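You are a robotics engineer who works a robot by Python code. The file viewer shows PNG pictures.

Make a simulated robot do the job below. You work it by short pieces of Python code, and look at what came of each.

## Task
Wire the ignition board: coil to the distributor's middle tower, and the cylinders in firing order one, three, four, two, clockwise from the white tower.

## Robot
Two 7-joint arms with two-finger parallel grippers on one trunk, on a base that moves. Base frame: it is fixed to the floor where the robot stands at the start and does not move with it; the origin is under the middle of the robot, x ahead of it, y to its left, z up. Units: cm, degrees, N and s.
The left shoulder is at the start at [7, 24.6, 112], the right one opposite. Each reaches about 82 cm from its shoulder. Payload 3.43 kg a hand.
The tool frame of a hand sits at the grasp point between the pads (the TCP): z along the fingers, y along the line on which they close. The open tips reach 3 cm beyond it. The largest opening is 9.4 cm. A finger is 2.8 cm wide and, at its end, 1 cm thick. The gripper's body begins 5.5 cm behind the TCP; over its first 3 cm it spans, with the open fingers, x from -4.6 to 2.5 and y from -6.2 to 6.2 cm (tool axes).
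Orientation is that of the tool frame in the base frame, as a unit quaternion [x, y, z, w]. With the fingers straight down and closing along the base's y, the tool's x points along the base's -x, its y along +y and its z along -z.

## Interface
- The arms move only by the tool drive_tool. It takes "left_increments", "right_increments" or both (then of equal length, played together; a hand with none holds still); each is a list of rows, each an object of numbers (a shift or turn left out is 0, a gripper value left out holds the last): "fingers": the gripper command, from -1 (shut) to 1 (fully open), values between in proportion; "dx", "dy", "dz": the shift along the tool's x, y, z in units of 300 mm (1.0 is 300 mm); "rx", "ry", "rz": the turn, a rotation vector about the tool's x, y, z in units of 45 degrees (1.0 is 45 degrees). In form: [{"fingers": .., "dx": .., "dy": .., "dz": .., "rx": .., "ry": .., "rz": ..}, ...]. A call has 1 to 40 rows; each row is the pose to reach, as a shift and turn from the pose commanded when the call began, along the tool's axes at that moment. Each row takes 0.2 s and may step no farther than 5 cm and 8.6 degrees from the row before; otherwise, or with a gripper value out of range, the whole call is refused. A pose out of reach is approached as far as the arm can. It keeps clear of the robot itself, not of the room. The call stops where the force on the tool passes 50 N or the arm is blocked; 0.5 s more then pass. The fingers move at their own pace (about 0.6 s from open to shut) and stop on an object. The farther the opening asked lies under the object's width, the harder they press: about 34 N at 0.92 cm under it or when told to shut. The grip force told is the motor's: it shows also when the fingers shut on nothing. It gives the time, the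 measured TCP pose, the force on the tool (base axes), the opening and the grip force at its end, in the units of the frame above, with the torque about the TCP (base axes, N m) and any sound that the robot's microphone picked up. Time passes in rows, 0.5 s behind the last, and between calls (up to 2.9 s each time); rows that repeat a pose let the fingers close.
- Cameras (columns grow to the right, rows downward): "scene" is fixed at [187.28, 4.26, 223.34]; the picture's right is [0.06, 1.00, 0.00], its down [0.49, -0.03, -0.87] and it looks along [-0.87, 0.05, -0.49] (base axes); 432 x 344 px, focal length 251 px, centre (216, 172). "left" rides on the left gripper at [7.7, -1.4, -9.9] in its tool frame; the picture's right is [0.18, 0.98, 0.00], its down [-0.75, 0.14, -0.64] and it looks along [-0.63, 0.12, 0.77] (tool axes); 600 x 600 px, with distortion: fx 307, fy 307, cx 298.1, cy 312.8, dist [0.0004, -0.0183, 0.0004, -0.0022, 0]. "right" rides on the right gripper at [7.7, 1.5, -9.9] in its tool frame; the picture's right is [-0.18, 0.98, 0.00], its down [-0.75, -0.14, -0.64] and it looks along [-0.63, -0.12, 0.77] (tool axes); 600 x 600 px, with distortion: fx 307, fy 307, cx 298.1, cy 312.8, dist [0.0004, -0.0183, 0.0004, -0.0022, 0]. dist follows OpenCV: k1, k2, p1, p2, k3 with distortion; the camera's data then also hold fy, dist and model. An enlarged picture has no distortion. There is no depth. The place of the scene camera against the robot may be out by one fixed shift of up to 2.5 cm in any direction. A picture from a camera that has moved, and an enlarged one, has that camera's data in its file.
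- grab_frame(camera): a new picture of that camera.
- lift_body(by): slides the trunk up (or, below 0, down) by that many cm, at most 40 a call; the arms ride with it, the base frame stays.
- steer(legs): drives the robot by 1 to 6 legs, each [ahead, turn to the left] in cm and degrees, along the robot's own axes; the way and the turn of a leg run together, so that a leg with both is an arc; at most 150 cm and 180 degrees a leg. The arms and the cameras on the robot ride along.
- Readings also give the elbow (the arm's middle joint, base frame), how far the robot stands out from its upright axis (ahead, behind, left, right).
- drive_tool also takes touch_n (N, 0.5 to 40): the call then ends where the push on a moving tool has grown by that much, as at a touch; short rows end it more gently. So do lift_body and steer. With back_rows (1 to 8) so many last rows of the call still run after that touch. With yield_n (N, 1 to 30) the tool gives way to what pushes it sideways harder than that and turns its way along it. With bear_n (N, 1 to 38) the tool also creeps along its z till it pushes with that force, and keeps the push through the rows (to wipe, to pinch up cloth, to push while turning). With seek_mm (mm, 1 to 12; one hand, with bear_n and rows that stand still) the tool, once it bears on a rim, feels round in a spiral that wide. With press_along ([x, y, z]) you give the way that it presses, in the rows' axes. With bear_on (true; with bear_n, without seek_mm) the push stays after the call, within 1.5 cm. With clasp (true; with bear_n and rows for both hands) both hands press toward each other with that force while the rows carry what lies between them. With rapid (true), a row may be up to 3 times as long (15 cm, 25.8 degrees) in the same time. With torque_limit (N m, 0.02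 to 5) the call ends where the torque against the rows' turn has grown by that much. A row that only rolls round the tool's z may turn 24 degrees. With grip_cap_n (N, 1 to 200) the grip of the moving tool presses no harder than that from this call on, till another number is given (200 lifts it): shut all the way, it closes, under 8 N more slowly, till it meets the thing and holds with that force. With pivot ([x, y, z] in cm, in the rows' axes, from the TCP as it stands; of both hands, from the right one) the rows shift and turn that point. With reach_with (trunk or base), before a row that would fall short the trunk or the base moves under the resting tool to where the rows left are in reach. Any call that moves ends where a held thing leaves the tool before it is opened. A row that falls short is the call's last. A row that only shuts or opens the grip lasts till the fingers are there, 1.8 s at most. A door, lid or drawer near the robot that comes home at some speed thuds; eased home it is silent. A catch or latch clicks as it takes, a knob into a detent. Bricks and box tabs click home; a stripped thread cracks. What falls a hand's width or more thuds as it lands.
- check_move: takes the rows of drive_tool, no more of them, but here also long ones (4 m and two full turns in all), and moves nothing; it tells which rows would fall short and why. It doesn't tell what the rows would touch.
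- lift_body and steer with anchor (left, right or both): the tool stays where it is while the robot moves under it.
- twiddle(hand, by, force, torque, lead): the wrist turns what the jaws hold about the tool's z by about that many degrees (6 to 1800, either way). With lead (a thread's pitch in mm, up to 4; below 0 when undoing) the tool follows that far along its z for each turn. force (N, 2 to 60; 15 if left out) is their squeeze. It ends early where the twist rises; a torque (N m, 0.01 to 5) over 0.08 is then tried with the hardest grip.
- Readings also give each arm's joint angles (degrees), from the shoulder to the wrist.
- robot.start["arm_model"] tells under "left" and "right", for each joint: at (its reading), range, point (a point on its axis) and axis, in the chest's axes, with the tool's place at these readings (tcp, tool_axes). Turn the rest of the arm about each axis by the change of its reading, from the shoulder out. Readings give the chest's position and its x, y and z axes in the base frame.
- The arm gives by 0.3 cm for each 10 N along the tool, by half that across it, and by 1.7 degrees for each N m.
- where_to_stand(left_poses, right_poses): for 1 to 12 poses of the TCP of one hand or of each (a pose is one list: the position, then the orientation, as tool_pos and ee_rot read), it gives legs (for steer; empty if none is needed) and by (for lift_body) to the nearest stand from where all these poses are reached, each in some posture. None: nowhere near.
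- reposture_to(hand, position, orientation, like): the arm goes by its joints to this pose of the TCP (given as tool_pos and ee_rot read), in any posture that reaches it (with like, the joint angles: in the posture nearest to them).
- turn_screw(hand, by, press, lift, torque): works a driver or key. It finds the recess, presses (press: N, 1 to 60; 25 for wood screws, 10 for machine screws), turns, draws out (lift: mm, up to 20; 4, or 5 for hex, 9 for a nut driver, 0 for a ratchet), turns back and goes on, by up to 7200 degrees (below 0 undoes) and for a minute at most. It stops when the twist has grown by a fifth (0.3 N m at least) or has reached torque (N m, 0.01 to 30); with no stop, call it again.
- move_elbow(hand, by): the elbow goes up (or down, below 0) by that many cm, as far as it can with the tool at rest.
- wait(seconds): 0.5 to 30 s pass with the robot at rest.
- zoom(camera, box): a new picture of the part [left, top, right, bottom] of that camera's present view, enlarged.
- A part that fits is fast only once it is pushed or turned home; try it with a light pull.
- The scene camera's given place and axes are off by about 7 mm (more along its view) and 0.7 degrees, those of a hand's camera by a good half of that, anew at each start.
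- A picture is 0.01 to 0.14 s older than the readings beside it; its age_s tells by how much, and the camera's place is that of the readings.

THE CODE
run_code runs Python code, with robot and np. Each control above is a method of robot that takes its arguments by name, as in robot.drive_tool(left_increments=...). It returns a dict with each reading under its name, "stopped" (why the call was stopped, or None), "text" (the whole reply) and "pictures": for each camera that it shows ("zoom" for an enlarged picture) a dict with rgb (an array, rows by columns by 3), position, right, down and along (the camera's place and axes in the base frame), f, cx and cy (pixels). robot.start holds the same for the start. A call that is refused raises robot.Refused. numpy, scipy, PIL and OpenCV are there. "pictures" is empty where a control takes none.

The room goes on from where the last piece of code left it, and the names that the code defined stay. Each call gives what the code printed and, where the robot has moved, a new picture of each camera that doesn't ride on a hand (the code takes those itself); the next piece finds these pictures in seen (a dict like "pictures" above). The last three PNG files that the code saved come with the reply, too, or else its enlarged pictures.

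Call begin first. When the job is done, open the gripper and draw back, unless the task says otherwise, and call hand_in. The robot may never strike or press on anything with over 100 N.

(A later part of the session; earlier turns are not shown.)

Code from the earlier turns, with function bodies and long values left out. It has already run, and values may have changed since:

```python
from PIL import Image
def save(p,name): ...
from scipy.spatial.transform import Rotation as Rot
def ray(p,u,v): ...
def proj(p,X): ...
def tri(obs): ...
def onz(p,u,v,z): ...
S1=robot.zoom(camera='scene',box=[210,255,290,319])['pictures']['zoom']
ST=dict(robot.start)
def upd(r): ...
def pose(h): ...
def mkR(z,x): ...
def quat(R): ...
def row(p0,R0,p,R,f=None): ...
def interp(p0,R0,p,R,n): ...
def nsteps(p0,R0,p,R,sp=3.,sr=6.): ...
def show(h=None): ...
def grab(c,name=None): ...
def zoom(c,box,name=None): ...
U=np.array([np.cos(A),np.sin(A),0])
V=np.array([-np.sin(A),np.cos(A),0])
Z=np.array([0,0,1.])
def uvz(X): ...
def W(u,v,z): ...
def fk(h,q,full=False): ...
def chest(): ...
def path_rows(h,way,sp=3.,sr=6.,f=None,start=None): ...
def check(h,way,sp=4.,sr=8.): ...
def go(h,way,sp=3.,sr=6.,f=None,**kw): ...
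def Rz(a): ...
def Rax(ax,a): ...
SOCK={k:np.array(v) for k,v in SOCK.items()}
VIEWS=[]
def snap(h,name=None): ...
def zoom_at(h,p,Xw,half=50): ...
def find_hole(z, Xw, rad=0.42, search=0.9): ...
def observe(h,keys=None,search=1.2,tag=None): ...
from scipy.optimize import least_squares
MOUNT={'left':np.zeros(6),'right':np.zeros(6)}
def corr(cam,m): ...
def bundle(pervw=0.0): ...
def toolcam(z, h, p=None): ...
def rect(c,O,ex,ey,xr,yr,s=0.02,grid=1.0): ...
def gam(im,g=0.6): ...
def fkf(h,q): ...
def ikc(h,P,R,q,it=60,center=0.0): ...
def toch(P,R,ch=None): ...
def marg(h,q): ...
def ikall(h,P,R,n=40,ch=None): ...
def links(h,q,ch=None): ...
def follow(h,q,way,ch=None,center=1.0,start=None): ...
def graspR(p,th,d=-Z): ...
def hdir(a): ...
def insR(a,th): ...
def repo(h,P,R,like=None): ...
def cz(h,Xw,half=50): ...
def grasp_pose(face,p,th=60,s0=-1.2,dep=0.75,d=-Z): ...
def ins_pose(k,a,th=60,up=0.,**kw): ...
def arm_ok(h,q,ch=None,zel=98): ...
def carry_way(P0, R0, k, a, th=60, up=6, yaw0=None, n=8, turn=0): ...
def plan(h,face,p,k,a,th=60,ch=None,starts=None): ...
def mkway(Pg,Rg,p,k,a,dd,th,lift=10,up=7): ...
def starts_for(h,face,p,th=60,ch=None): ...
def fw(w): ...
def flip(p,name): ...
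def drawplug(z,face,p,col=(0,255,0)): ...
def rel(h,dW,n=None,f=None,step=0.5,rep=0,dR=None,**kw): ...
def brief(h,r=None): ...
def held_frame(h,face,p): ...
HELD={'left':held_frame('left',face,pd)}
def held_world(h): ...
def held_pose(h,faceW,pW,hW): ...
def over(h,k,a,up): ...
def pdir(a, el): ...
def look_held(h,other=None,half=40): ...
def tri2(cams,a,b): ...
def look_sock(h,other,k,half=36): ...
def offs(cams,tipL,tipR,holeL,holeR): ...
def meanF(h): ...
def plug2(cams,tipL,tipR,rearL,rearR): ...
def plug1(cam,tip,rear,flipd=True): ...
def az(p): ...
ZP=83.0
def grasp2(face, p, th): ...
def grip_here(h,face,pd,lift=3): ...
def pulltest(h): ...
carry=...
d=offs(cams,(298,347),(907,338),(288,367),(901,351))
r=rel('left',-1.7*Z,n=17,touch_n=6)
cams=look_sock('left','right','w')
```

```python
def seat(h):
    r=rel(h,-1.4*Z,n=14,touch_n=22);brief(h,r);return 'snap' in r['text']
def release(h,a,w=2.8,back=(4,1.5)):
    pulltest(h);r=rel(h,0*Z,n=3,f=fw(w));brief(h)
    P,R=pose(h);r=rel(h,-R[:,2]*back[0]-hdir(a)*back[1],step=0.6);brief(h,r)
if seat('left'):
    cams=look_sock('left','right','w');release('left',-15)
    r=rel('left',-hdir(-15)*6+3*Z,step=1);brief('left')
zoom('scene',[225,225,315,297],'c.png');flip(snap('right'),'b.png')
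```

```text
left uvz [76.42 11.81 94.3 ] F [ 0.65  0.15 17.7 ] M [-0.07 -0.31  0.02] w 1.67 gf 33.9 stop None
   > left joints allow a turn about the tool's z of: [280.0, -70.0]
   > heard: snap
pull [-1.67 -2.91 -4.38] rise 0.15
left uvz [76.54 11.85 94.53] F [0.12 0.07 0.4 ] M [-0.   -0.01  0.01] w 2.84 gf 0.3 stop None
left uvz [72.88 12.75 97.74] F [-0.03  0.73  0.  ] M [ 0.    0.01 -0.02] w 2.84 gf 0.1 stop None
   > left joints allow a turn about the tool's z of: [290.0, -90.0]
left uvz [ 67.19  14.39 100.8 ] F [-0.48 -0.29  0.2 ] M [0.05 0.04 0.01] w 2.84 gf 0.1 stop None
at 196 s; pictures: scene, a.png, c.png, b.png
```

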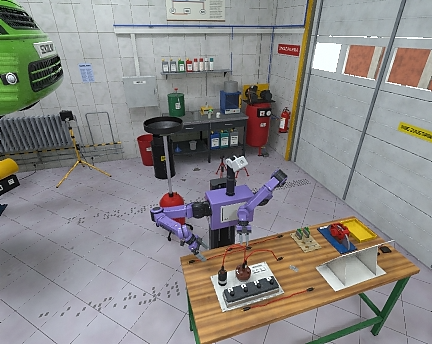

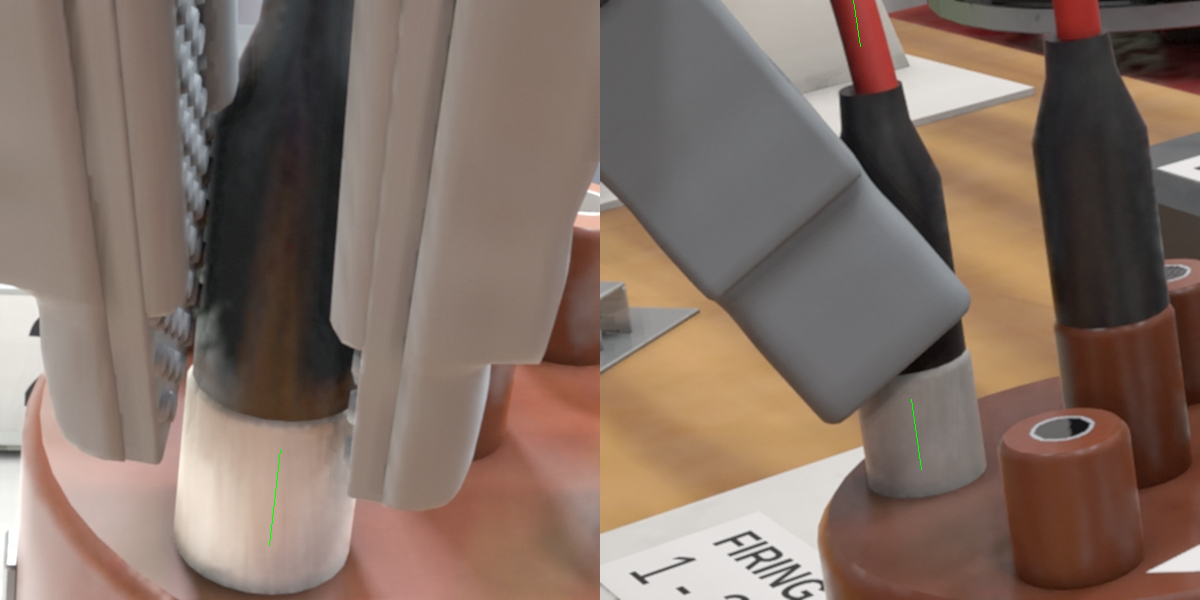

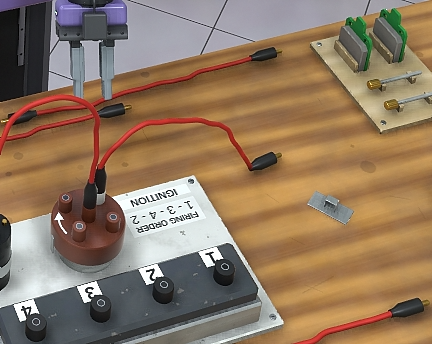

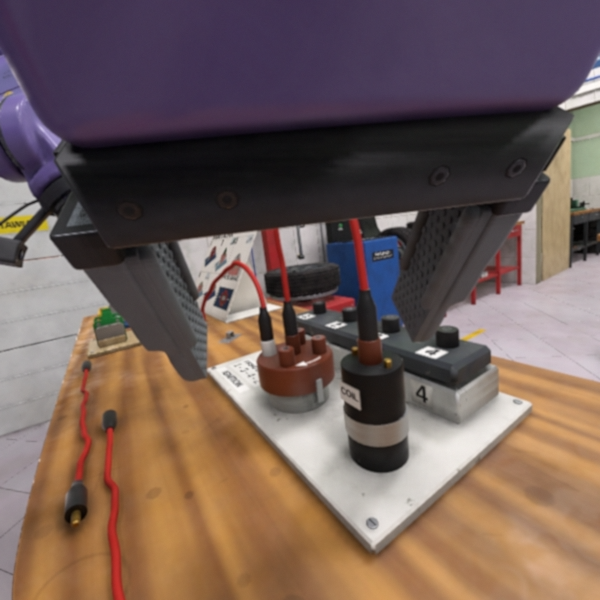

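```python
w=[(W(64,22,110),insR(-30,75)),(W(68,40,110),graspR(hdir(110),0)),(W(73,45,102),graspR(hdir(90),5))];print(check('left',w))
go('left',w,sp=2,f=1.0);show('left')
p=corr(snap('left','b.png'),MOUNT['left'])
```

```text
every row is in reach
left pos [60.14, 60.83, 102.03] z [-0.02  0.09 -1.  ] x [-0.24  0.97  0.09] F [0.3, -0.3, -0.4] w 9.41 gf 0.1 q [135.3, 72.3, 57.9, 124.3, -36.0, -118.9, -1.4] elb [31.35, 76.09, 118.94]
at 202 s; pictures: scene, b.png
```

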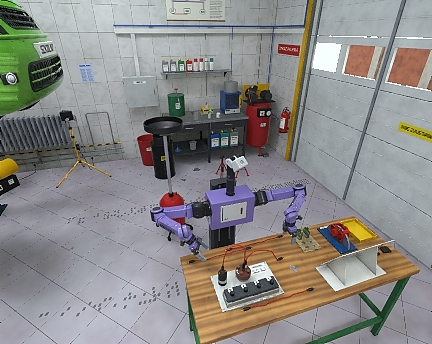

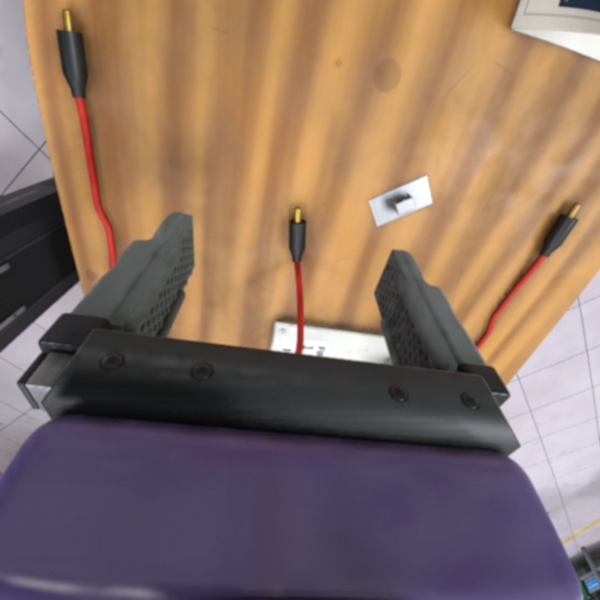

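```python
z=cz('left',onz(p,298,235,ZP),40);flip(z,'a.png')
sp_=seen['scene'];zoom('scene',[255,240,295,272],'c.png')
```

```text
at 202 s; pictures: a.png, c.png
```

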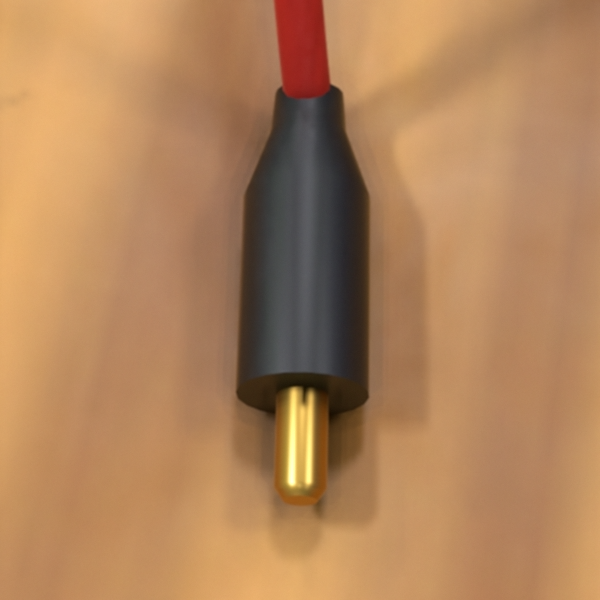

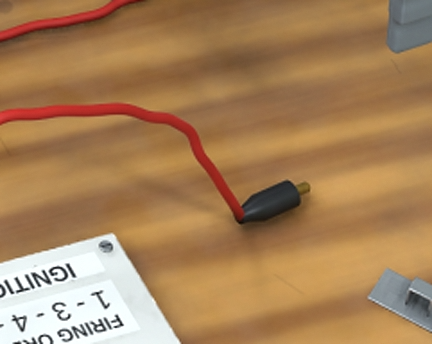

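```python
face,pd=plug1(z,(300,496),(308,97));a0=az(pd);th=15
Pg,Rg=grasp_pose(face,pd,th,s0=-3.0,dep=0.9)
HELD['left']=(Rg.T@(face-Pg),Rg.T@pd);print(HELD['left'],uvz(Pg))
appr=[(Pg+8*Z+pd*3,Rg),(Pg+3*Z+pd*0.7,Rg),(Pg,Rg)]
for a in(-90,-75,-60):
    carry=[(Pg+6*Z,Rg),held_pose('left',W(77,40,95),*pdir(a0,35)),held_pose('left',W(85,32,99),*pdir(a+180,90)),over('left','c1',a,4),over('left','c1',a,0)]
    print(a,check('left',appr+carry))
    qs,ok=follow('left',np.array(ST['left_joint angles']),appr+carry);print(ok,qs[-1].round(0),uvz(links('left',qs[-1])[[3,5]]))
ok=go('left',appr[:2],sp=1.5,sr=4,f=fw(3.4))
go('left',[(Pg+1.3*Z,Rg)],sp=1,touch_n=4);brief('left')
z=corr(zoom('left',[200,190,400,390]),MOUNT['left']);Image.fromarray(drawplug(z,face,pd)[::-1,::-1]).save('a.png');zoom('scene',[255,235,305,275],'c.png')
```

```text
tip [73.75 43.16 83.  ] rear [74.68 37.55 83.  ] len 5.69 az 99.4
(array([ 1.73, -0.  ,  2.86]), array([ 0.97, -0.  ,  0.26])) [74.36 39.45 85.31]
-90 every row is in reach
True [ 83.  37.  79.  64.  13. -71. -81.] [[ 64.3   54.53 108.13]
 [ 94.21  42.38  98.85]]
-75 every row is in reach
True [ 82.  47.  80.  83.   4. -43. -86.] [[ 61.38  58.49 108.36]
 [ 88.86  41.68  98.85]]
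-60 every row is in reach
True [ 79.  53.  84.  97. -10. -16. -85.] [[ 59.14  60.6  107.55]
 [ 83.87  39.62  98.85]]
left uvz [74.35 39.41 86.63] F [ 0.41 -0.41 -0.3 ] M [-0.01 -0.03  0.02] w 3.38 gf 0.1 stop None
at 206 s; pictures: scene, a.png, c.png
```

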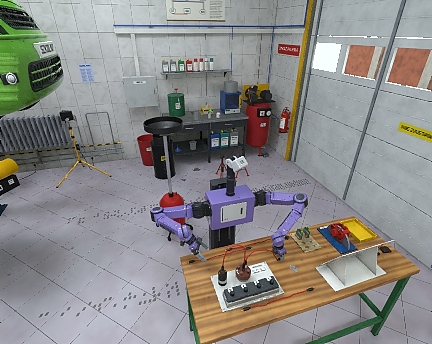

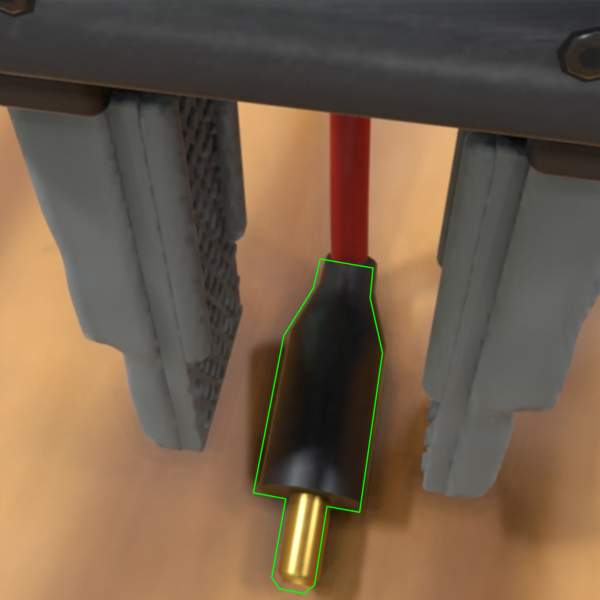

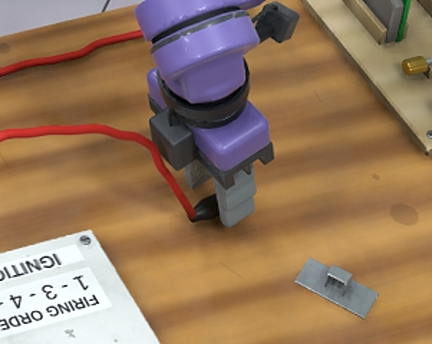

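```python
grip_here('left',face-0.05*pd,pd,lift=3)
a=-80
if 1.4<ST['left_grip_width']<1.8:
    carry=[held_pose('left',W(77,40,95),*pdir(a0,35)),held_pose('left',W(85,32,99),*pdir(a+180,90)),over('left','c1',a,5),over('left','c1',a,2.8)]
    go('left',carry,sp=1.2,sr=3.5);show('left')
for w in [[(W(68,-4,103),insR(45,52)),(W(70,12,103),insR(20,52))],[(W(68,-4,103),insR(45,52)),(W(71,10,104),insR(20,56))]]:
    print(check('right',w))
zoom('scene',[215,225,315,305],'c.png');flip(snap('left'),'b.png')
```

```text
left uvz [74.28 39.31 85.42] F [0.85 0.1  0.9 ] M [-0.01  0.03  0.01] w 3.38 gf 0.0 stop stopped in row 17 (left hand): the force on the tool changed by as much as was asked; the commanded pose now lies on the row's line, as far along as the tool got
left uvz [74.31 39.36 85.36] F [-0.17 -0.68  1.  ] M [ 0.02  0.04 -0.01] w 1.57 gf 34.3 stop None
(array([1.77, 0.  , 2.87]), array([0.97, 0.  , 0.26]))
left uvz [74.41 39.47 88.27] F [ 1.24 -0.41 -0.1 ] M [ 0.01 -0.01  0.  ] w 1.57 gf 33.9 stop None
   > left joints allow a turn about the tool's z of: [200.0, -230.0]
left pos [85.37, 45.35, 96.79] z [ 0.39 -0.88 -0.26] x [-0.1   0.24 -0.97] F [0.3, 0.1, 0.0] w 1.57 gf 33.9 q [86.6, 44.7, 78.3, 79.2, 6.6, -51.1, -81.8] elb [46.8, 70.65, 110.24]
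right hand would fall short: row 2, 3, 4, 5, 6, 7, 8 (row 2: joint 4 at its end (1 is at the shoulder); short by 2.9 cm and 6.0 degrees; another posture of the arm reaches the last pose; with reach_with the robot looks for a place from which the rows are in reach)
right hand would fall short: row 2, 3, 4, 5, 6, 7 (row 2: joint 4 at its end (1 is at the shoulder); short by 2.9 cm and 6.0 degrees; another posture of the arm reaches the last pose; with reach_with the robot looks for a place from which the rows are in reach)
at 221 s; pictures: scene, c.png, b.png
```

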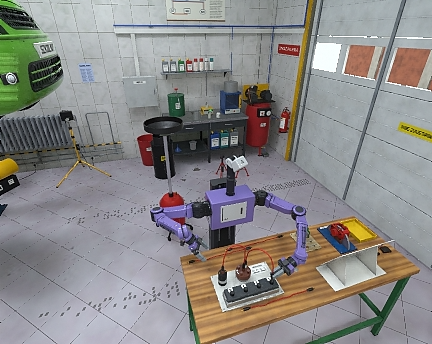

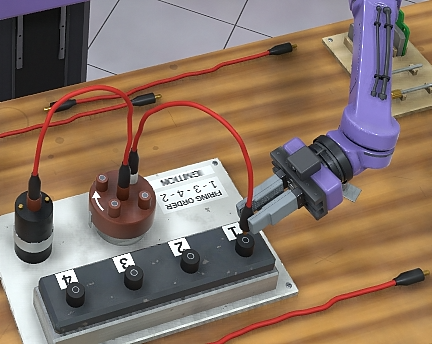

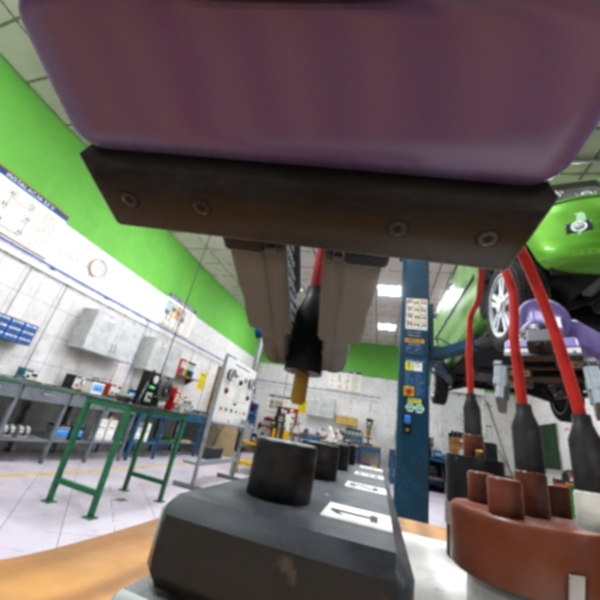

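```python
for w in [[(W(71,-4,106),insR(45,65)),(W(71,13,107),insR(15,65))],[(W(72,-4,108),insR(45,70)),(W(71,13,109),insR(15,70))]]:
    t=check('right',w);print(t)
    if 'every row' in t: go('right',w,sp=2);break
show('right');cams=look_sock('left','right','c1')
```

```text
right hand would fall short: row 9 (row 9: joint 6, 7 at its end (1 is at the shoulder); short by 2.8 cm and 5.0 degrees; another posture of the arm reaches the last pose; with reach_with the robot looks for a place from which the rows are in reach)
right hand would fall short: row 9 (row 9: joint 6, 7 at its end (1 is at the shoulder); short by 3.4 cm and 6.0 degrees; another posture of the arm reaches the last pose; with reach_with the robot looks for a place from which the rows are in reach)
right pos [70.41, 2.48, 102.01] z [ 0.13  0.63 -0.76] x [-0.15 -0.75 -0.65] F [-0.4, 0.5, -0.6] w 9.36 gf 0.1 q [105.4, 109.3, 86.0, 136.6, 95.6, 81.3, 117.4] elb [41.88, -29.37, 109.71]
at 221 s; pictures: scene, a.png
```

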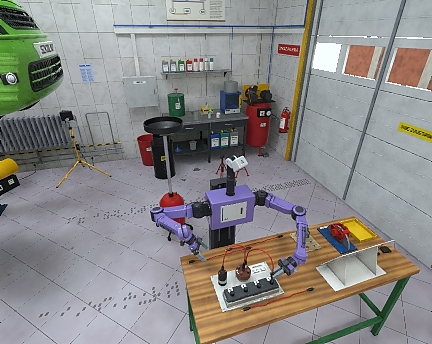

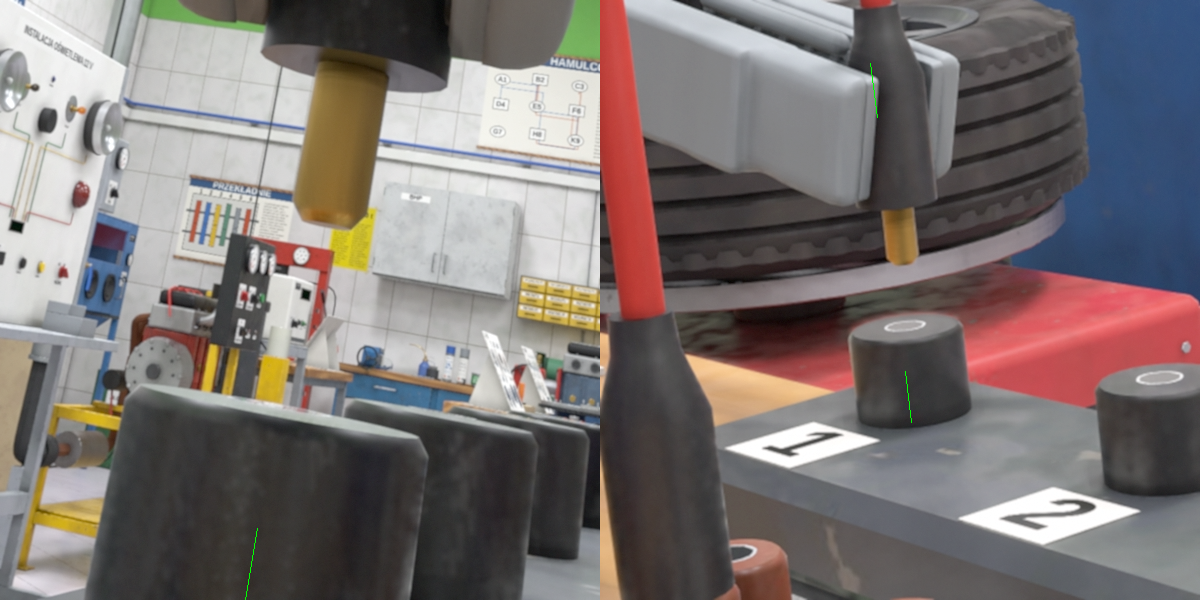

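```python
d=offs(cams,(327,221),(902,262),(279,408),(904,326))
r=rel('left',[d[0],d[1],d[2]+0.3],step=0.3,rep=2);brief('left',r)
cams=look_sock('left','right','c1',half=25)
```

```text
tip [94.16 21.32 93.04] [0.05, 0.05] hole [94.23 21.65 91.49] [0.07, 0.07] d [ 0.07  0.33 -1.54]
left uvz [93.89 24.13 95.53] F [ 0.44  0.1  -0.1 ] M [ 0.01 -0.04 -0.01] w 1.57 gf 33.6 stop None
   > left joints allow a turn about the tool's z of: [120.0, -280.0]
at 223 s; pictures: scene, a.png
```

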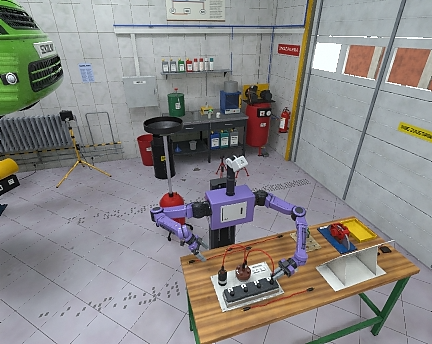

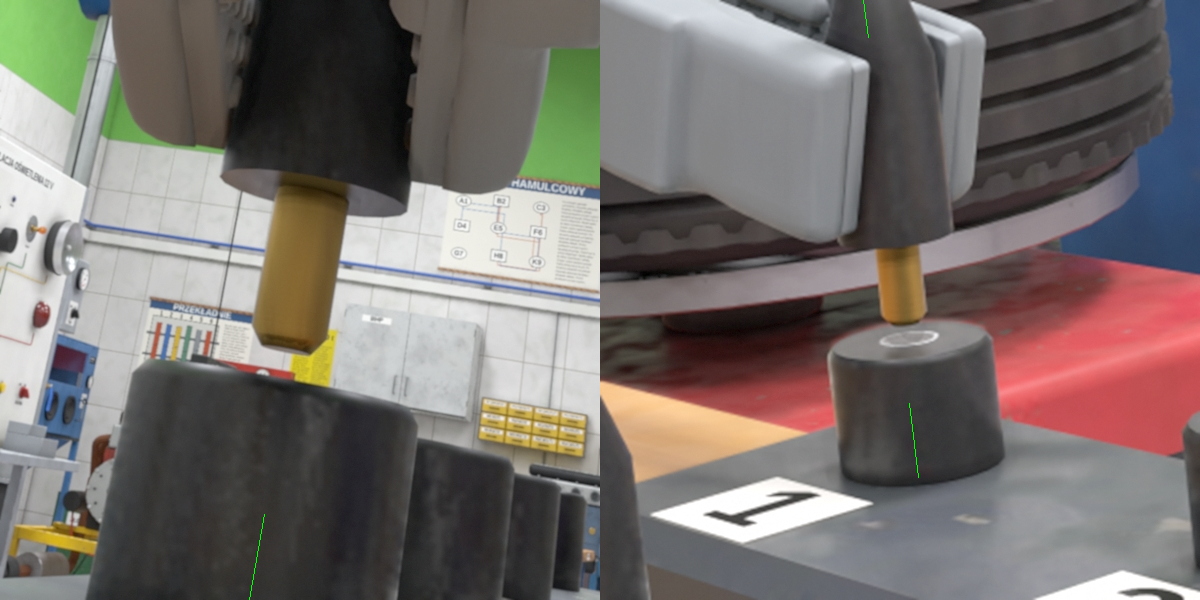

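```python
d=offs(cams,(286,345),(904,321),(275,388),(908,339))
r=rel('left',[d[0],d[1],0],n=1,rep=1)
r=rel('left',-1.7*Z,n=17,touch_n=6);brief('left',r)
cams=look_sock('left','right','c1',half=25)
```

```text
tip [94.25 21.68 91.88] [0.04, 0.04] hole [94.29 21.69 91.54] [0.0, 0.0] d [ 0.04  0.01 -0.34]
left uvz [93.88 24.13 94.37] F [-0.08  0.53  0.5 ] M [-0.01  0.02  0.01] w 1.57 gf 34.1 stop stopped in row 17 (left hand): the force on the tool changed by as much as was asked; the commanded pose now lies on the row's line, as far along as the tool got
   > left joints allow a turn about the tool's z of: [120.0, -280.0]
   > stopped in row 17 (left hand): the force on the tool changed by as much as was asked; the commanded pose now lies on the row's line, as far along as the tool got
at 227 s; pictures: scene, a.png
```

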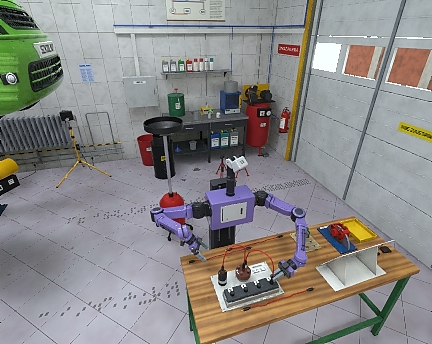

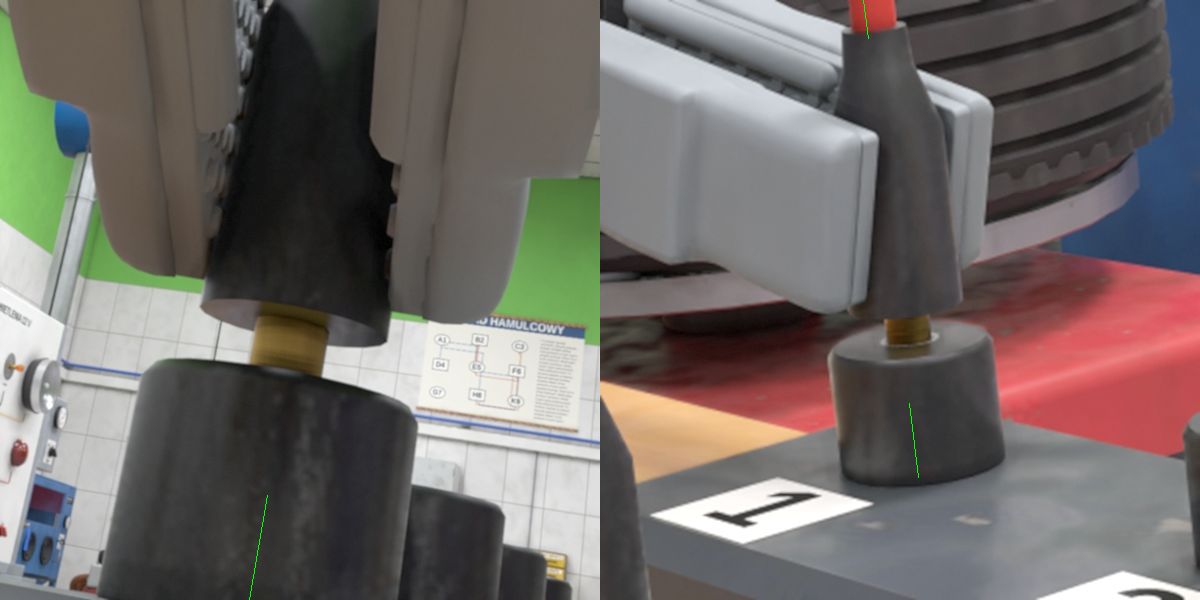

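```python
if seat('left'):
    release('left',-80,w=3.2,back=(6,1))
    r=rel('left',-hdir(-80)*3+8*Z,step=1.2);brief('left')
cams=look_sock('left','right','c1',half=25)
zoom('scene',[205,220,305,300],'c.png');flip(snap('left'),'b.png')
```

```text
left uvz [93.75 24.14 93.87] F [ 0.12  0.07 15.3 ] M [-0.33 -0.02  0.02] w 1.57 gf 33.9 stop None
   > left joints allow a turn about the tool's z of: [120.0, -280.0]
   > heard: snap
pull [-1.47 -0.51 -5.56] rise 0.05
left uvz [93.74 24.09 93.9 ] F [ 0.05 -0.22 -1.4 ] M [-0.01 -0.01  0.02] w 3.27 gf 0.1 stop None
left uvz [92.74 30.82 95.38] F [0.27 0.24 0.1 ] M [-0.    0.02 -0.04] w 3.27 gf 0.0 stop None
   > left joints allow a turn about the tool's z of: [120.0, -280.0]
left uvz [ 92.38  33.84 103.34] F [ 0.46  0.61 -0.1 ] M [-0.    0.03 -0.02] w 3.27 gf 0.0 stop None
at 241 s; pictures: scene, a.png, c.png, b.png
```

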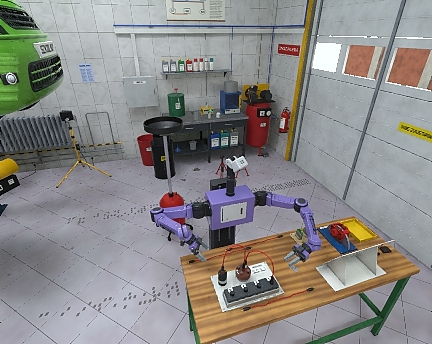

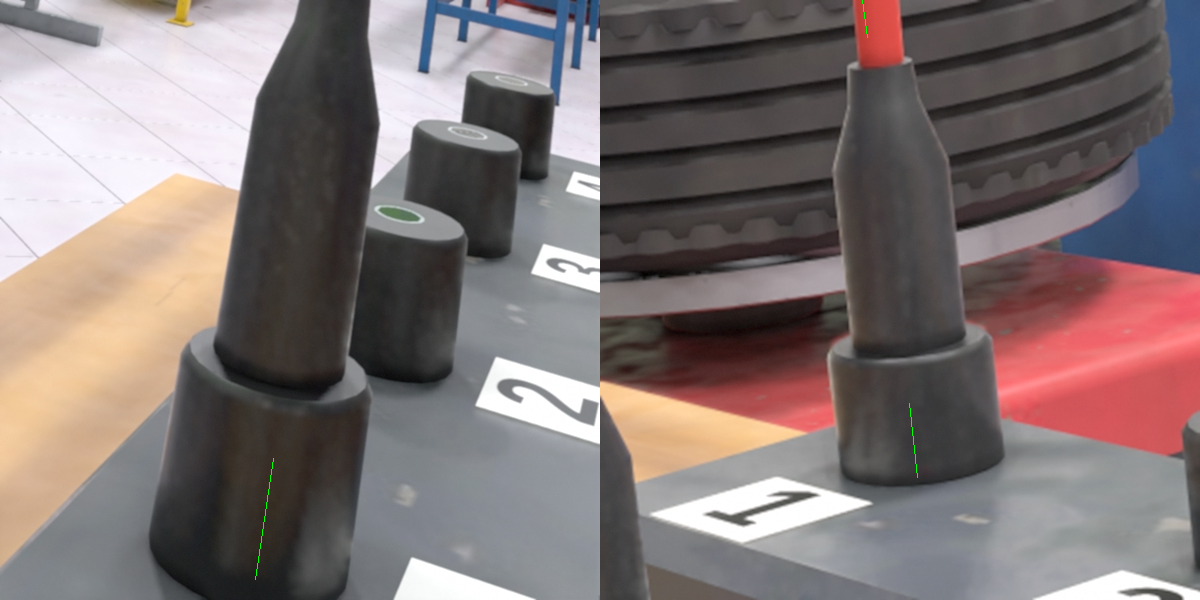

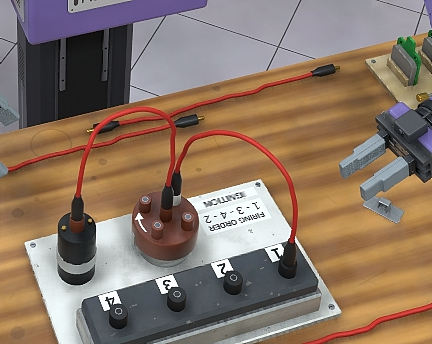

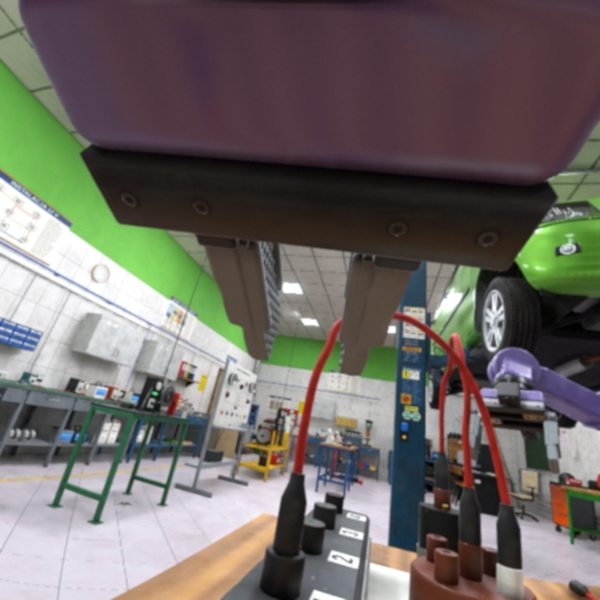

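```python
w=[(W(84,36,108),insR(-60,30)),(W(74,26,101),insR(0,30))];print(check('left',w));go('left',w,sp=2);show('left')
P,R=pose('left')
pr=corr(grab('right'),MOUNT['right']);u,v=proj(pr,P-R[:,2]*7+R[:,0]*3)[0];print(u,v);flip(pr,'b.png')
pv=corr(VIEWS[15],MOUNT['left'])
p2=corr(VIEWS[3],MOUNT['right']);Image.fromarray(rect(p2,W(0,0,89.9),V,U,(-14,30),(84,104),0.04,grid=2)).save('a.png')
```

```text
left hand would fall short: row 8, 9, 10, 11, 12 (row 8: joint 4 at its end (1 is at the shoulder); short by 0.3 cm and 1.0 degrees; the last pose is in reach with the trunk moved by -15.0 cm; with reach_with the robot looks for a place from which the rows are in reach)
go: left stopped None err 8.1 31.2
time_s: 243.3
left_tool_pos: [69.44, 48.89, 104.82]
left_ee_rot: [0.131, 0.856, -0.078, 0.494]
left_ft_force: [-0.2, 0.4, -0.5]
left_moment: [-0.04, -0.01, -0.01]
left_grip_width: 3.27
left_finger_force: 0.0
left_joint angles: [128.7, 80.2, 56.8, 143.8, -112.5, -46.5, 63.3]
left_elbow: [28.67, 76.41, 115.11]
left hand out of reach, approached as far as the arm can: row 10 (row 10: joint 4 at its end (1 is at the shoulder); short by 0.4 cm and 1.0 degrees)
right_tool_pos: [70.5, 2.5, 101.98]
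right_ee_rot: [-0.596, 0.726, 0.218, 0.266]
right_ft_force: [0.0, 0.1, 0.3]
right_moment: [-0.06, 0.0, 0
left pos [69.44, 48.89, 104.82] z [ 0.83 -0.26 -0.5 ] x [-0.48  0.15 -0.87] F [-0.2, 0.4, -0.5] w 3.27 gf 0.0 q [128.7, 80.2, 56.8, 143.8, -112.5, -46.5, 63.3] elb [28.67, 76.41, 115.11]
430.86919987718136 357.06924382013835
at 243 s; pictures: scene, b.png, a.png
```

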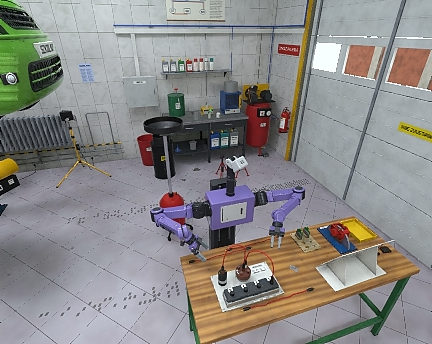

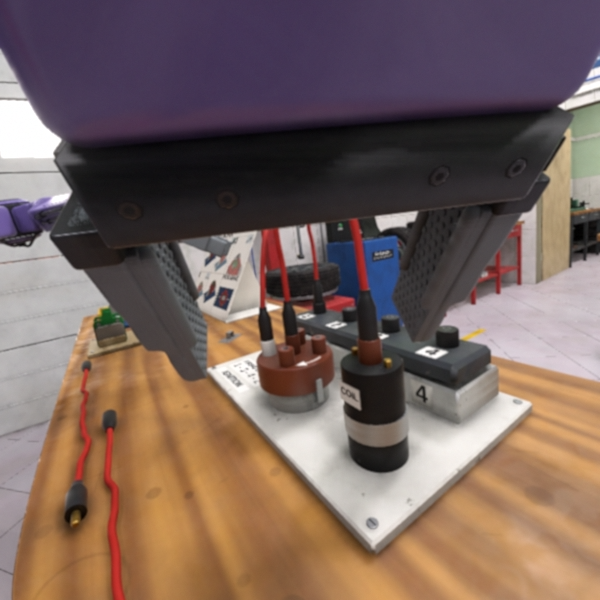

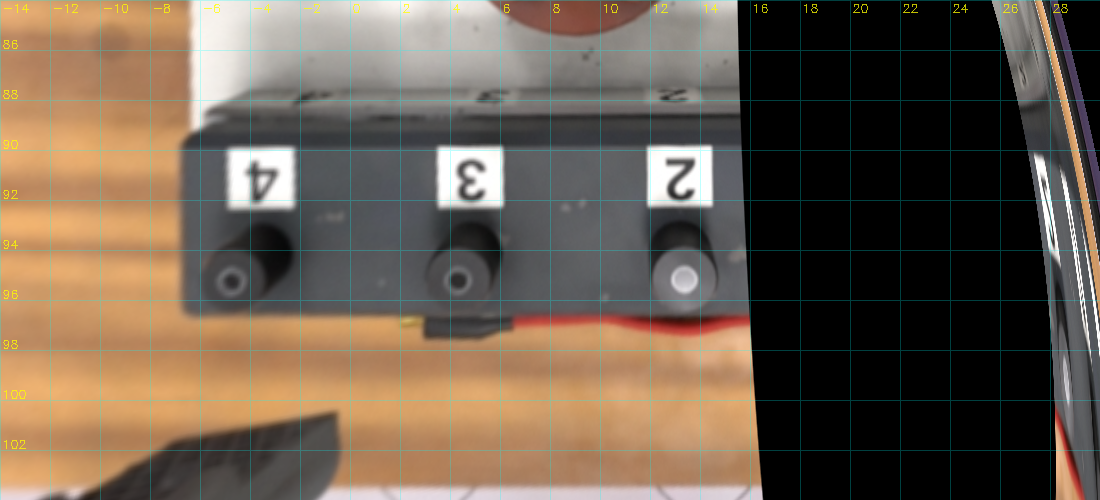

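```python
w=[(W(82,40,105),insR(-60,40)),(W(83,42,104),insR(-88,50))];print(check('left',w));go('left',w,sp=2,f=1.0);show('left')
face,pd=W(58.4,24.2,ZP),V
Pg,Rg=grasp_pose(face,pd,60,s0=-1.2,dep=1.0);HELD['right']=(Rg.T@(face-Pg),Rg.T@pd)
def hp(h,u,v,z,a,el=90): return held_pose(h,W(u,v,z),*pdir(a+180,el))
carry=[(Pg+4*Z,Rg),hp('right',61,18,93,-90,30),hp('right',64,6,102,-90,75),hp('right',68,-6,110,-90),hp('right',78,-9,112,-90),hp('right',88,-7,111,-90),hp('right',89,-4,106,-135),hp('right',88,3,102,-180),over('right','t3',180,6),over('right','t3',180,0)]
for ub,zb in[(33,112),(28,112),(33,120),(38,120),(41,122)]:
    ch=(W(ub,14.6,zb),np.stack([U,V,Z],1));print('base',ub,zb)
    st=[q for q in ikall('right',Pg,Rg,40,ch) if arm_ok('right',q,ch) and marg('right',q)>5]
    for q in st[:6]:
        qs,ok=follow('right',q,carry,ch);print('  ',q.round(0),ok,len(qs),round(min(marg('right',x) for x in qs)),qs[-1].round(0),uvz(links('right',qs[-1],ch)[3]).round(0))
```

```text
every row is in reach
left pos [70.62, 60.6, 103.78] z [ 0.18 -0.62 -0.77] x [-0.21  0.74 -0.64] F [-0.2, 0.1, -0.1] w 9.4 gf 0.1 q [125.8, 68.8, 57.6, 97.1, -15.5, -86.9, -43.9] elb [33.85, 75.83, 117.65]
base 33 112
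   [102.  24.  42. 135. -43.  26. 108.] False 12 0 [170.   9.  47. 127.  -2. -71. 169.] [ 47. -13. 140.]
   [105.  20.  40. 135. 146. -29. -49.] True 39 1 [107.   1.  53.  54. 107. 118.  -1.] [ 68.  -8. 119.]
   [ 63.  44.  75. 135.  30.  26.  11.] True 39 1 [107.   2.  53.  54. 106. 119.  -1.] [ 68.  -8. 119.]
   [114.   8.  34. 135. 140. -41. -27.] True 40 1 [107.   1.  53.  54. 107. 118.  -1.] [ 68.  -8. 119.]
base 28 112
   [109.  19.  38. 128. 126. -24. -28.] False 25 9 [ 120.   -5.   32.   31.   74.  146. -110.] [ 61.  -6. 124.]
   [ 95.  32.  51. 128. -27.  11.  96.] False 26 0 [ 123.  -15.   -1.   31.   35. -137.  172.] [ 60.  -3. 125.]
   [ 95.  32.  51. 128. 158. -10. -79.] False 25 6 [ 120.   -5.   31.   31.   74.  146. -110.] [ 61.  -6. 124.]
   [ 69.  43.  75. 128.  52.  20.  -3.] False 26 9 [ 120.   -5.   34.   31.   70.  147. -111.] [ 61.  -6. 124.]
   [ 87.  37.  58. 128.  16.  10.  48.] False 7 0 [170.  -6.  33. 130.  46. -35. 101.] [ 43.  -6. 140.]
base 33 120
   [ 50.  42.  76. 124.  31.  19.   1.] True 39 5 [ 92.   4.  66.  51.  88. 117.   3.] [ 69.  -9. 120.]
   [ 89.  20.  39. 124. 136. -29. -51.] True 39 5 [ 95.   2.  60.  51.  96. 114.   3.] [ 69.  -9. 121.]
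   [  54.   41.   72.  124. -147.  -17. -160.] True 39 5 [ 100.   -2.   47.   51.    2. -109. -109.] [ 69.  -7. 123.]
   [ 98.   6.  30. 124. 135. -43. -31.] True 40 5 [ 95.   2.  60.  51.  96. 114.   3.] [ 69.  -9. 121.]
   [ 77.  31.  50. 124. -37.  18.  86.] False 27 0 [ 127.  -23.  -11.   57.   39. -114.  172.] [ 63.   1. 134.]
   [ 38.  43.  88. 124.  41.  25. -19.] True 40 5 [ 91.   4.  69.  51.  85. 119.   3.] [ 69.  -9. 119.]
base 38 120
   [ 77.  27.  44. 129. -43.  30.  86.] False 4 1 [111.  17.  43. 143.  -7.  31.  84.] [ 72. -17. 128.]
   [ 87.  15.  35. 129. -55.  40. 104.] False 4 1 [118.  10.  40. 143. -20.  32. 103.] [ 72. -13. 131.]
   [ 46.  43.  73. 129.   9.  23.  16.] False 4 1 [ 69.  42.  71. 143.  25.  49.  12.] [ 67. -27. 111.]
   [ 39.  44.  79. 129.  16.  25.   4.] False 5 1 [ 58.  44.  80. 143.  25.  54.   2.] [ 64. -28. 108.]
base 41 122
   [ 65.  30.  48. 128. -39.  30.  72.] False 3 4 [ 85.  25.  45. 140. -20.  39.  66.] [ 75. -21. 117.]
   [ -3.  41. 113. 127.  31.  38. -44.] False 3 4 [  1.  42. 114. 140.  16.  59. -35.] [ 50. -27.  99.]
   [ 91.  -4.  27. 128. -61.  59. 111.] False 3 4 [105.   1.  34. 140. -42.  50. 107.] [ 77.  -9. 127.]
   [ 58.  35.  55. 128. -29.  26.  58.] False 3 4 [ 78.  31.  50. 140. -12.  38.  53.] [ 73. -23. 115.]
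at 246 s; pictures: scene
```

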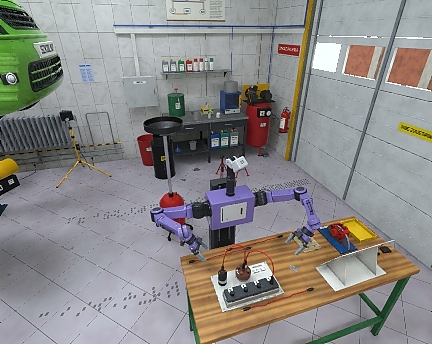

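```python
pts=dict(coil=(69,82),t1=(153,61),t2=(170,94),t3=(208,84),w=(191,50),m=(180,68),c4=(121,202),c3=(194,180),c2=(264,159),c1=(334,139))
def fs(m): 
    c=corr(S1,m);return np.r_[np.concatenate([proj(c,SOCK[k])[0]-pts[k] for k in pts])/0.7,m[:3]/1.5,m[3:]/0.7]
s=least_squares(fs,np.zeros(6));MOUNT['scene']=s.x;print(s.x,np.abs(fs(s.x)[:20]).max())
zs=corr(zoom('scene',[205,228,290,296]),MOUNT['scene'])
i1=rect(zs,W(80.65,0,0),V,-Z,(-12,16),(-118,-88),0.05,grid=2)
d1=SOCK['c1']-SOCK['w'];d1[2]=0;d1/=np.linalg.norm(d1)
i2=rect(zs,SOCK['w']*[1,1,0],d1,-Z,(-4,24),(-118,-88),0.05,grid=2)
Image.fromarray(np.hstack([i1,i2])).save('a.png');flip(snap('left'),'b.png')
```

```text
[-0.87 -0.68  3.27  0.13  0.16  0.03] 1.6396339943617022
at 246 s; pictures: a.png, b.png
```

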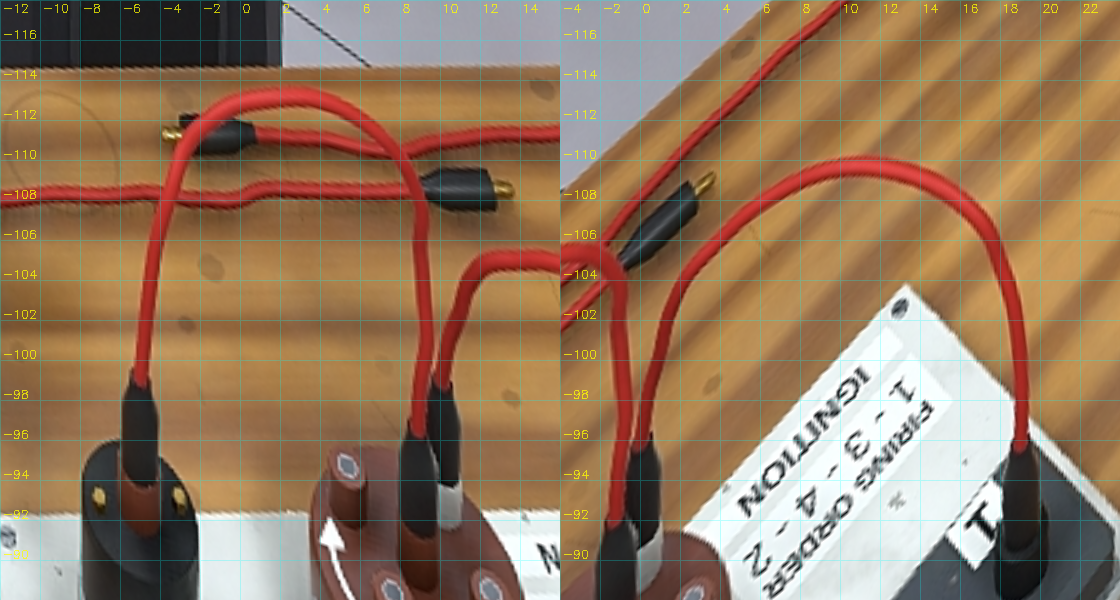

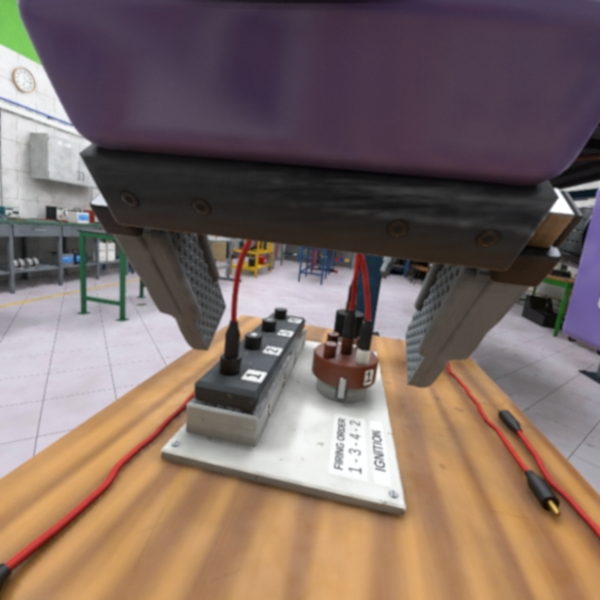

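```python
r=upd(robot.lift_body(by=8));print(r['stopped'],uvz(ST['chest position']));show()
def vert(a): return graspR(hdir(a),0)
for seq in([-150,170,130,90],[-70,-20,40,90]):
    w=[(W(66,-12,112),vert(seq[0]))]+[(W(65,-10+5*i,110),vert(a)) for i,a in enumerate(seq[1:])]+[(W(62,14,102),graspR(V,40)),(Pg+6*Z,Rg),(Pg,Rg)]
    qs,ok=follow('right',np.array(ST['right_joint angles']),w);print(seq,ok,qs[-1].round(0),round(min(marg('right',x) for x in qs)));print(check('right',w))
```

```text
None [ 32.83  14.73 119.71]
left pos [70.77, 60.68, 111.76] z [ 0.18 -0.62 -0.77] x [-0.2   0.74 -0.64] F [0.7, -0.1, 0.2] w 9.4 gf 0.1 q [123.6, 69.2, 60.1, 97.1, -16.4, -87.2, -43.3] elb [34.0, 75.73, 125.89]
right pos [70.43, 2.62, 109.98] z [ 0.12  0.63 -0.76] x [-0.15 -0.75 -0.64] F [-0.4, -0.8, -0.4] w 9.36 gf 0.1 q [105.2, 109.3, 86.3, 136.6, 95.7, 81.3, 117.5] elb [41.84, -29.13, 117.83]
[-150, 170, 130, 90] False [104.  81.  99. 138.  62. 130. 171.] 1
right hand would fall short: row 10, 11, 12, 13, 14, 15, 16, 17, 18, 19, 20, 21, 22, 23, 24, 25, 26, 27, 28, 29, 30, 31, 32, 33, 34, 35 (row 10: joint 3, 7 at its end (1 is at the shoulder); short by 0.4 cm and 4.0 degrees; another posture of the arm reaches the last pose; with reach_with the robot looks for a place from which the rows are in reach)
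[-70, -20, 40, 90] False [ 96.  57.  91. 143.  76.  79. -26.] 1
right hand would fall short: row 26 (row 26: joint 4 at its end (1 is at the shoulder); short by 0.5 cm and 216.0 degrees; another posture of the arm reaches the last pose; with reach_with the robot looks for a place from which the rows are in reach)
at 248 s; pictures: scene
```

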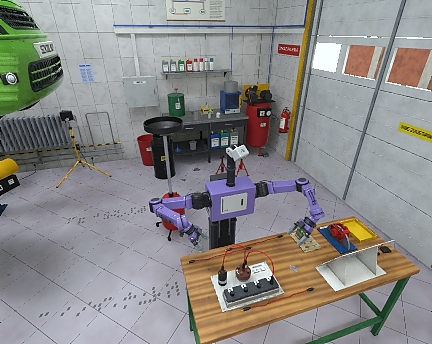

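```python
w=[(W(66,-12,112),vert(-70)),(W(66,-6,110),vert(-20)),(W(66,4,110),vert(40)),(W(66,16,106),vert(90))]
w2=[(W(62,23,98),graspR(V,40)),(Pg+6*Z,Rg),(Pg,Rg)]
t=check('right',w+w2);print(t)
qs,ok=follow('right',np.array(ST['right_joint angles']),w+w2+carry);print(ok,np.array(qs)[::6].round(0))
if 'every row' in t:
    go('right',w+[(W(61,25,98),graspR(V,10))],sp=2.5,sr=5);show('right')
    z=cz('right',W(58.4,22.7,ZP),45);flip(z,'a.png')
```

```text
right hand would fall short: row 27, 28, 29, 30, 31, 32, 33, 34, 35, 36, 37, 38, 39, 40 (row 27: joint 4 at its end (1 is at the shoulder); short by 1.0 cm and 199.0 degrees; another posture of the arm reaches the last pose; with reach_with the robot looks for a place from which the rows are in reach)
True [[105. 109.  86. 137.  96.  81. 118.]
 [105.  89.  97. 136.  72. 118.  92.]
 [108.  76.  93. 138.  65. 125.  63.]
 [109.  62.  90. 137.  70. 117.  35.]
 [110.  44.  89. 131.  74. 109.   5.]
 [107.  21.  85. 119.  74. 101. -25.]
 [ 71.  37.  83. 134.  43.  48.   1.]
 [ 62.  45.  77. 135.  35.  34.   2.]
 [103.  35.  80. 135.  69.  87. -16.]
 [134.  36.  66. 128.  73. 123. -53.]
 [132.  25.  53.  91.  66. 124. -83.]
 [117.   9.  49.  56.  72. 136. -71.]
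 [105.   5.  53.  40.  83. 141. -34.]
 [ 92.   4.  66.  51.  88. 117.   3.]]
at 248 s; pictures: scene
```

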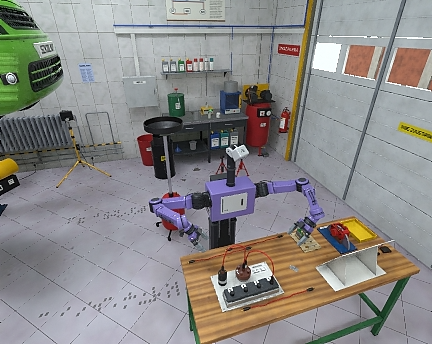

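```python
def rows_unwrapped(p0,R0,seq,f=None):
    out=[];prev=np.zeros(3)
    for p,R in seq:
        o=row(p0,R0,p,R,f);rv=np.array([o['rx'],o['ry'],o['rz']]);n=np.linalg.norm(rv)
        if n>1e-6:
            rv=min([rv*(1+k*8/n) for k in(-1,0,1)],key=lambda x:np.linalg.norm(x-prev))
        prev=rv;o['rx'],o['ry'],o['rz']=map(float,rv);out.append(o)
    return out
def check(h,way,sp=4.,sr=8.):
    p0,R0,seq=path_rows(h,way,sp,sr)
    if len(seq)>40: seq=[seq[int(round(i))] for i in np.linspace(0,len(seq)-1,40)]
    return robot.check_move(**{h+'_increments':rows_unwrapped(p0,R0,seq)})['text']
def go(h,way,sp=3.,sr=6.,f=None,**kw):
    p0,R0,seq=path_rows(h,way,sp,sr)
    while seq:
        n=0
        while n<min(40,len(seq)) and np.degrees(Rot.from_matrix(R0.T@seq[n][1]).magnitude())<130: n+=1
        part,seq=seq[:n],seq[n:]
        r=upd(robot.drive_tool(**{h+'_increments':[row(p0,R0,p,R,f) for p,R in part]},**kw))
        p0,R0=pose(h)
        e=np.linalg.norm(p0-part[-1][0]);er=np.degrees(Rot.from_matrix(R0.T@part[-1][1]).magnitude())
        if r['stopped'] or e>0.6 or er>2:
            print('go:',h,'stopped',r['stopped'],'err',round(e,2),round(er,1));brief(h,r)
            return False
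    return True
t=check('right',w+w2);print(t)
if 'every row' in t:
    go('right',w+[(W(61,25,98),graspR(V,10))],sp=2.5,sr=5);show('right')
    z=cz('right',W(58.4,22.7,ZP),45);flip(z,'a.png')
```

```text
every row is in reach
right pos [53.29, 38.98, 97.98] z [-0.04  0.17 -0.98] x [-0.24  0.96  0.18] F [0.2, -0.1, 0.2] w 9.36 gf 0.1 q [91.2, 7.1, 84.0, 116.0, 58.8, 89.2, -6.8] elb [69.54, 6.31, 120.25]
at 259 s; pictures: scene, a.png
```

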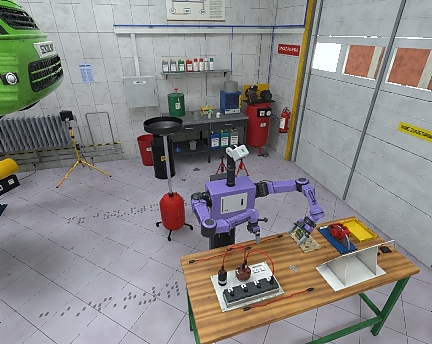

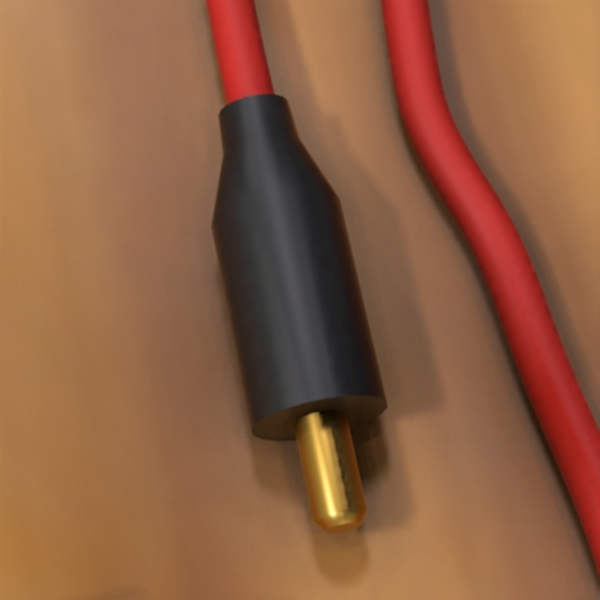

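```python
face,pd=plug1(z,(342,524),(253,108))
Pg,Rg=grasp_pose(face,pd,60,s0=-1.2,dep=1.0);a0=az(pd)
HELD['right']=(Rg.T@(face-Pg),Rg.T@pd)
w=[(W(60,23,95),graspR(pd,40)),(Pg+5*Z,Rg)];print(check('right',w+[(Pg,Rg)]))
ok=go('right',w,sp=2,sr=4,f=fw(2.8));show('right')
if ok:
    go('right',[(Pg+1.3*Z,Rg)],sp=1,touch_n=4);brief('right')
z=corr(zoom('right',[200,190,400,390]),MOUNT['right']);z2=cz('left',face+1*Z,50)
Image.fromarray(np.hstack([drawplug(c,face,pd)[::-1,::-1] for c in (z,z2) if c is not None])).save('a.png')
```

```text
tip [58.46 25.69 83.  ] rear [58.44 19.93 83.  ] len 5.76 az 89.8
every row is in reach
right pos [51.7, 34.33, 89.76] z [-0.21  0.84 -0.5 ] x [-0.12  0.49  0.87] F [0.7, -0.4, -0.3] w 2.77 gf 0.1 q [52.5, 45.0, 79.9, 131.5, 33.3, 26.0, -0.3] elb [62.86, -13.98, 105.98]
right uvz [58.38 21.28 85.92] F [ 0.56 -0.65  0.2 ] M [-0.   -0.01  0.02] w 2.77 gf 0.1 stop None
at 264 s; pictures: scene, a.png
```

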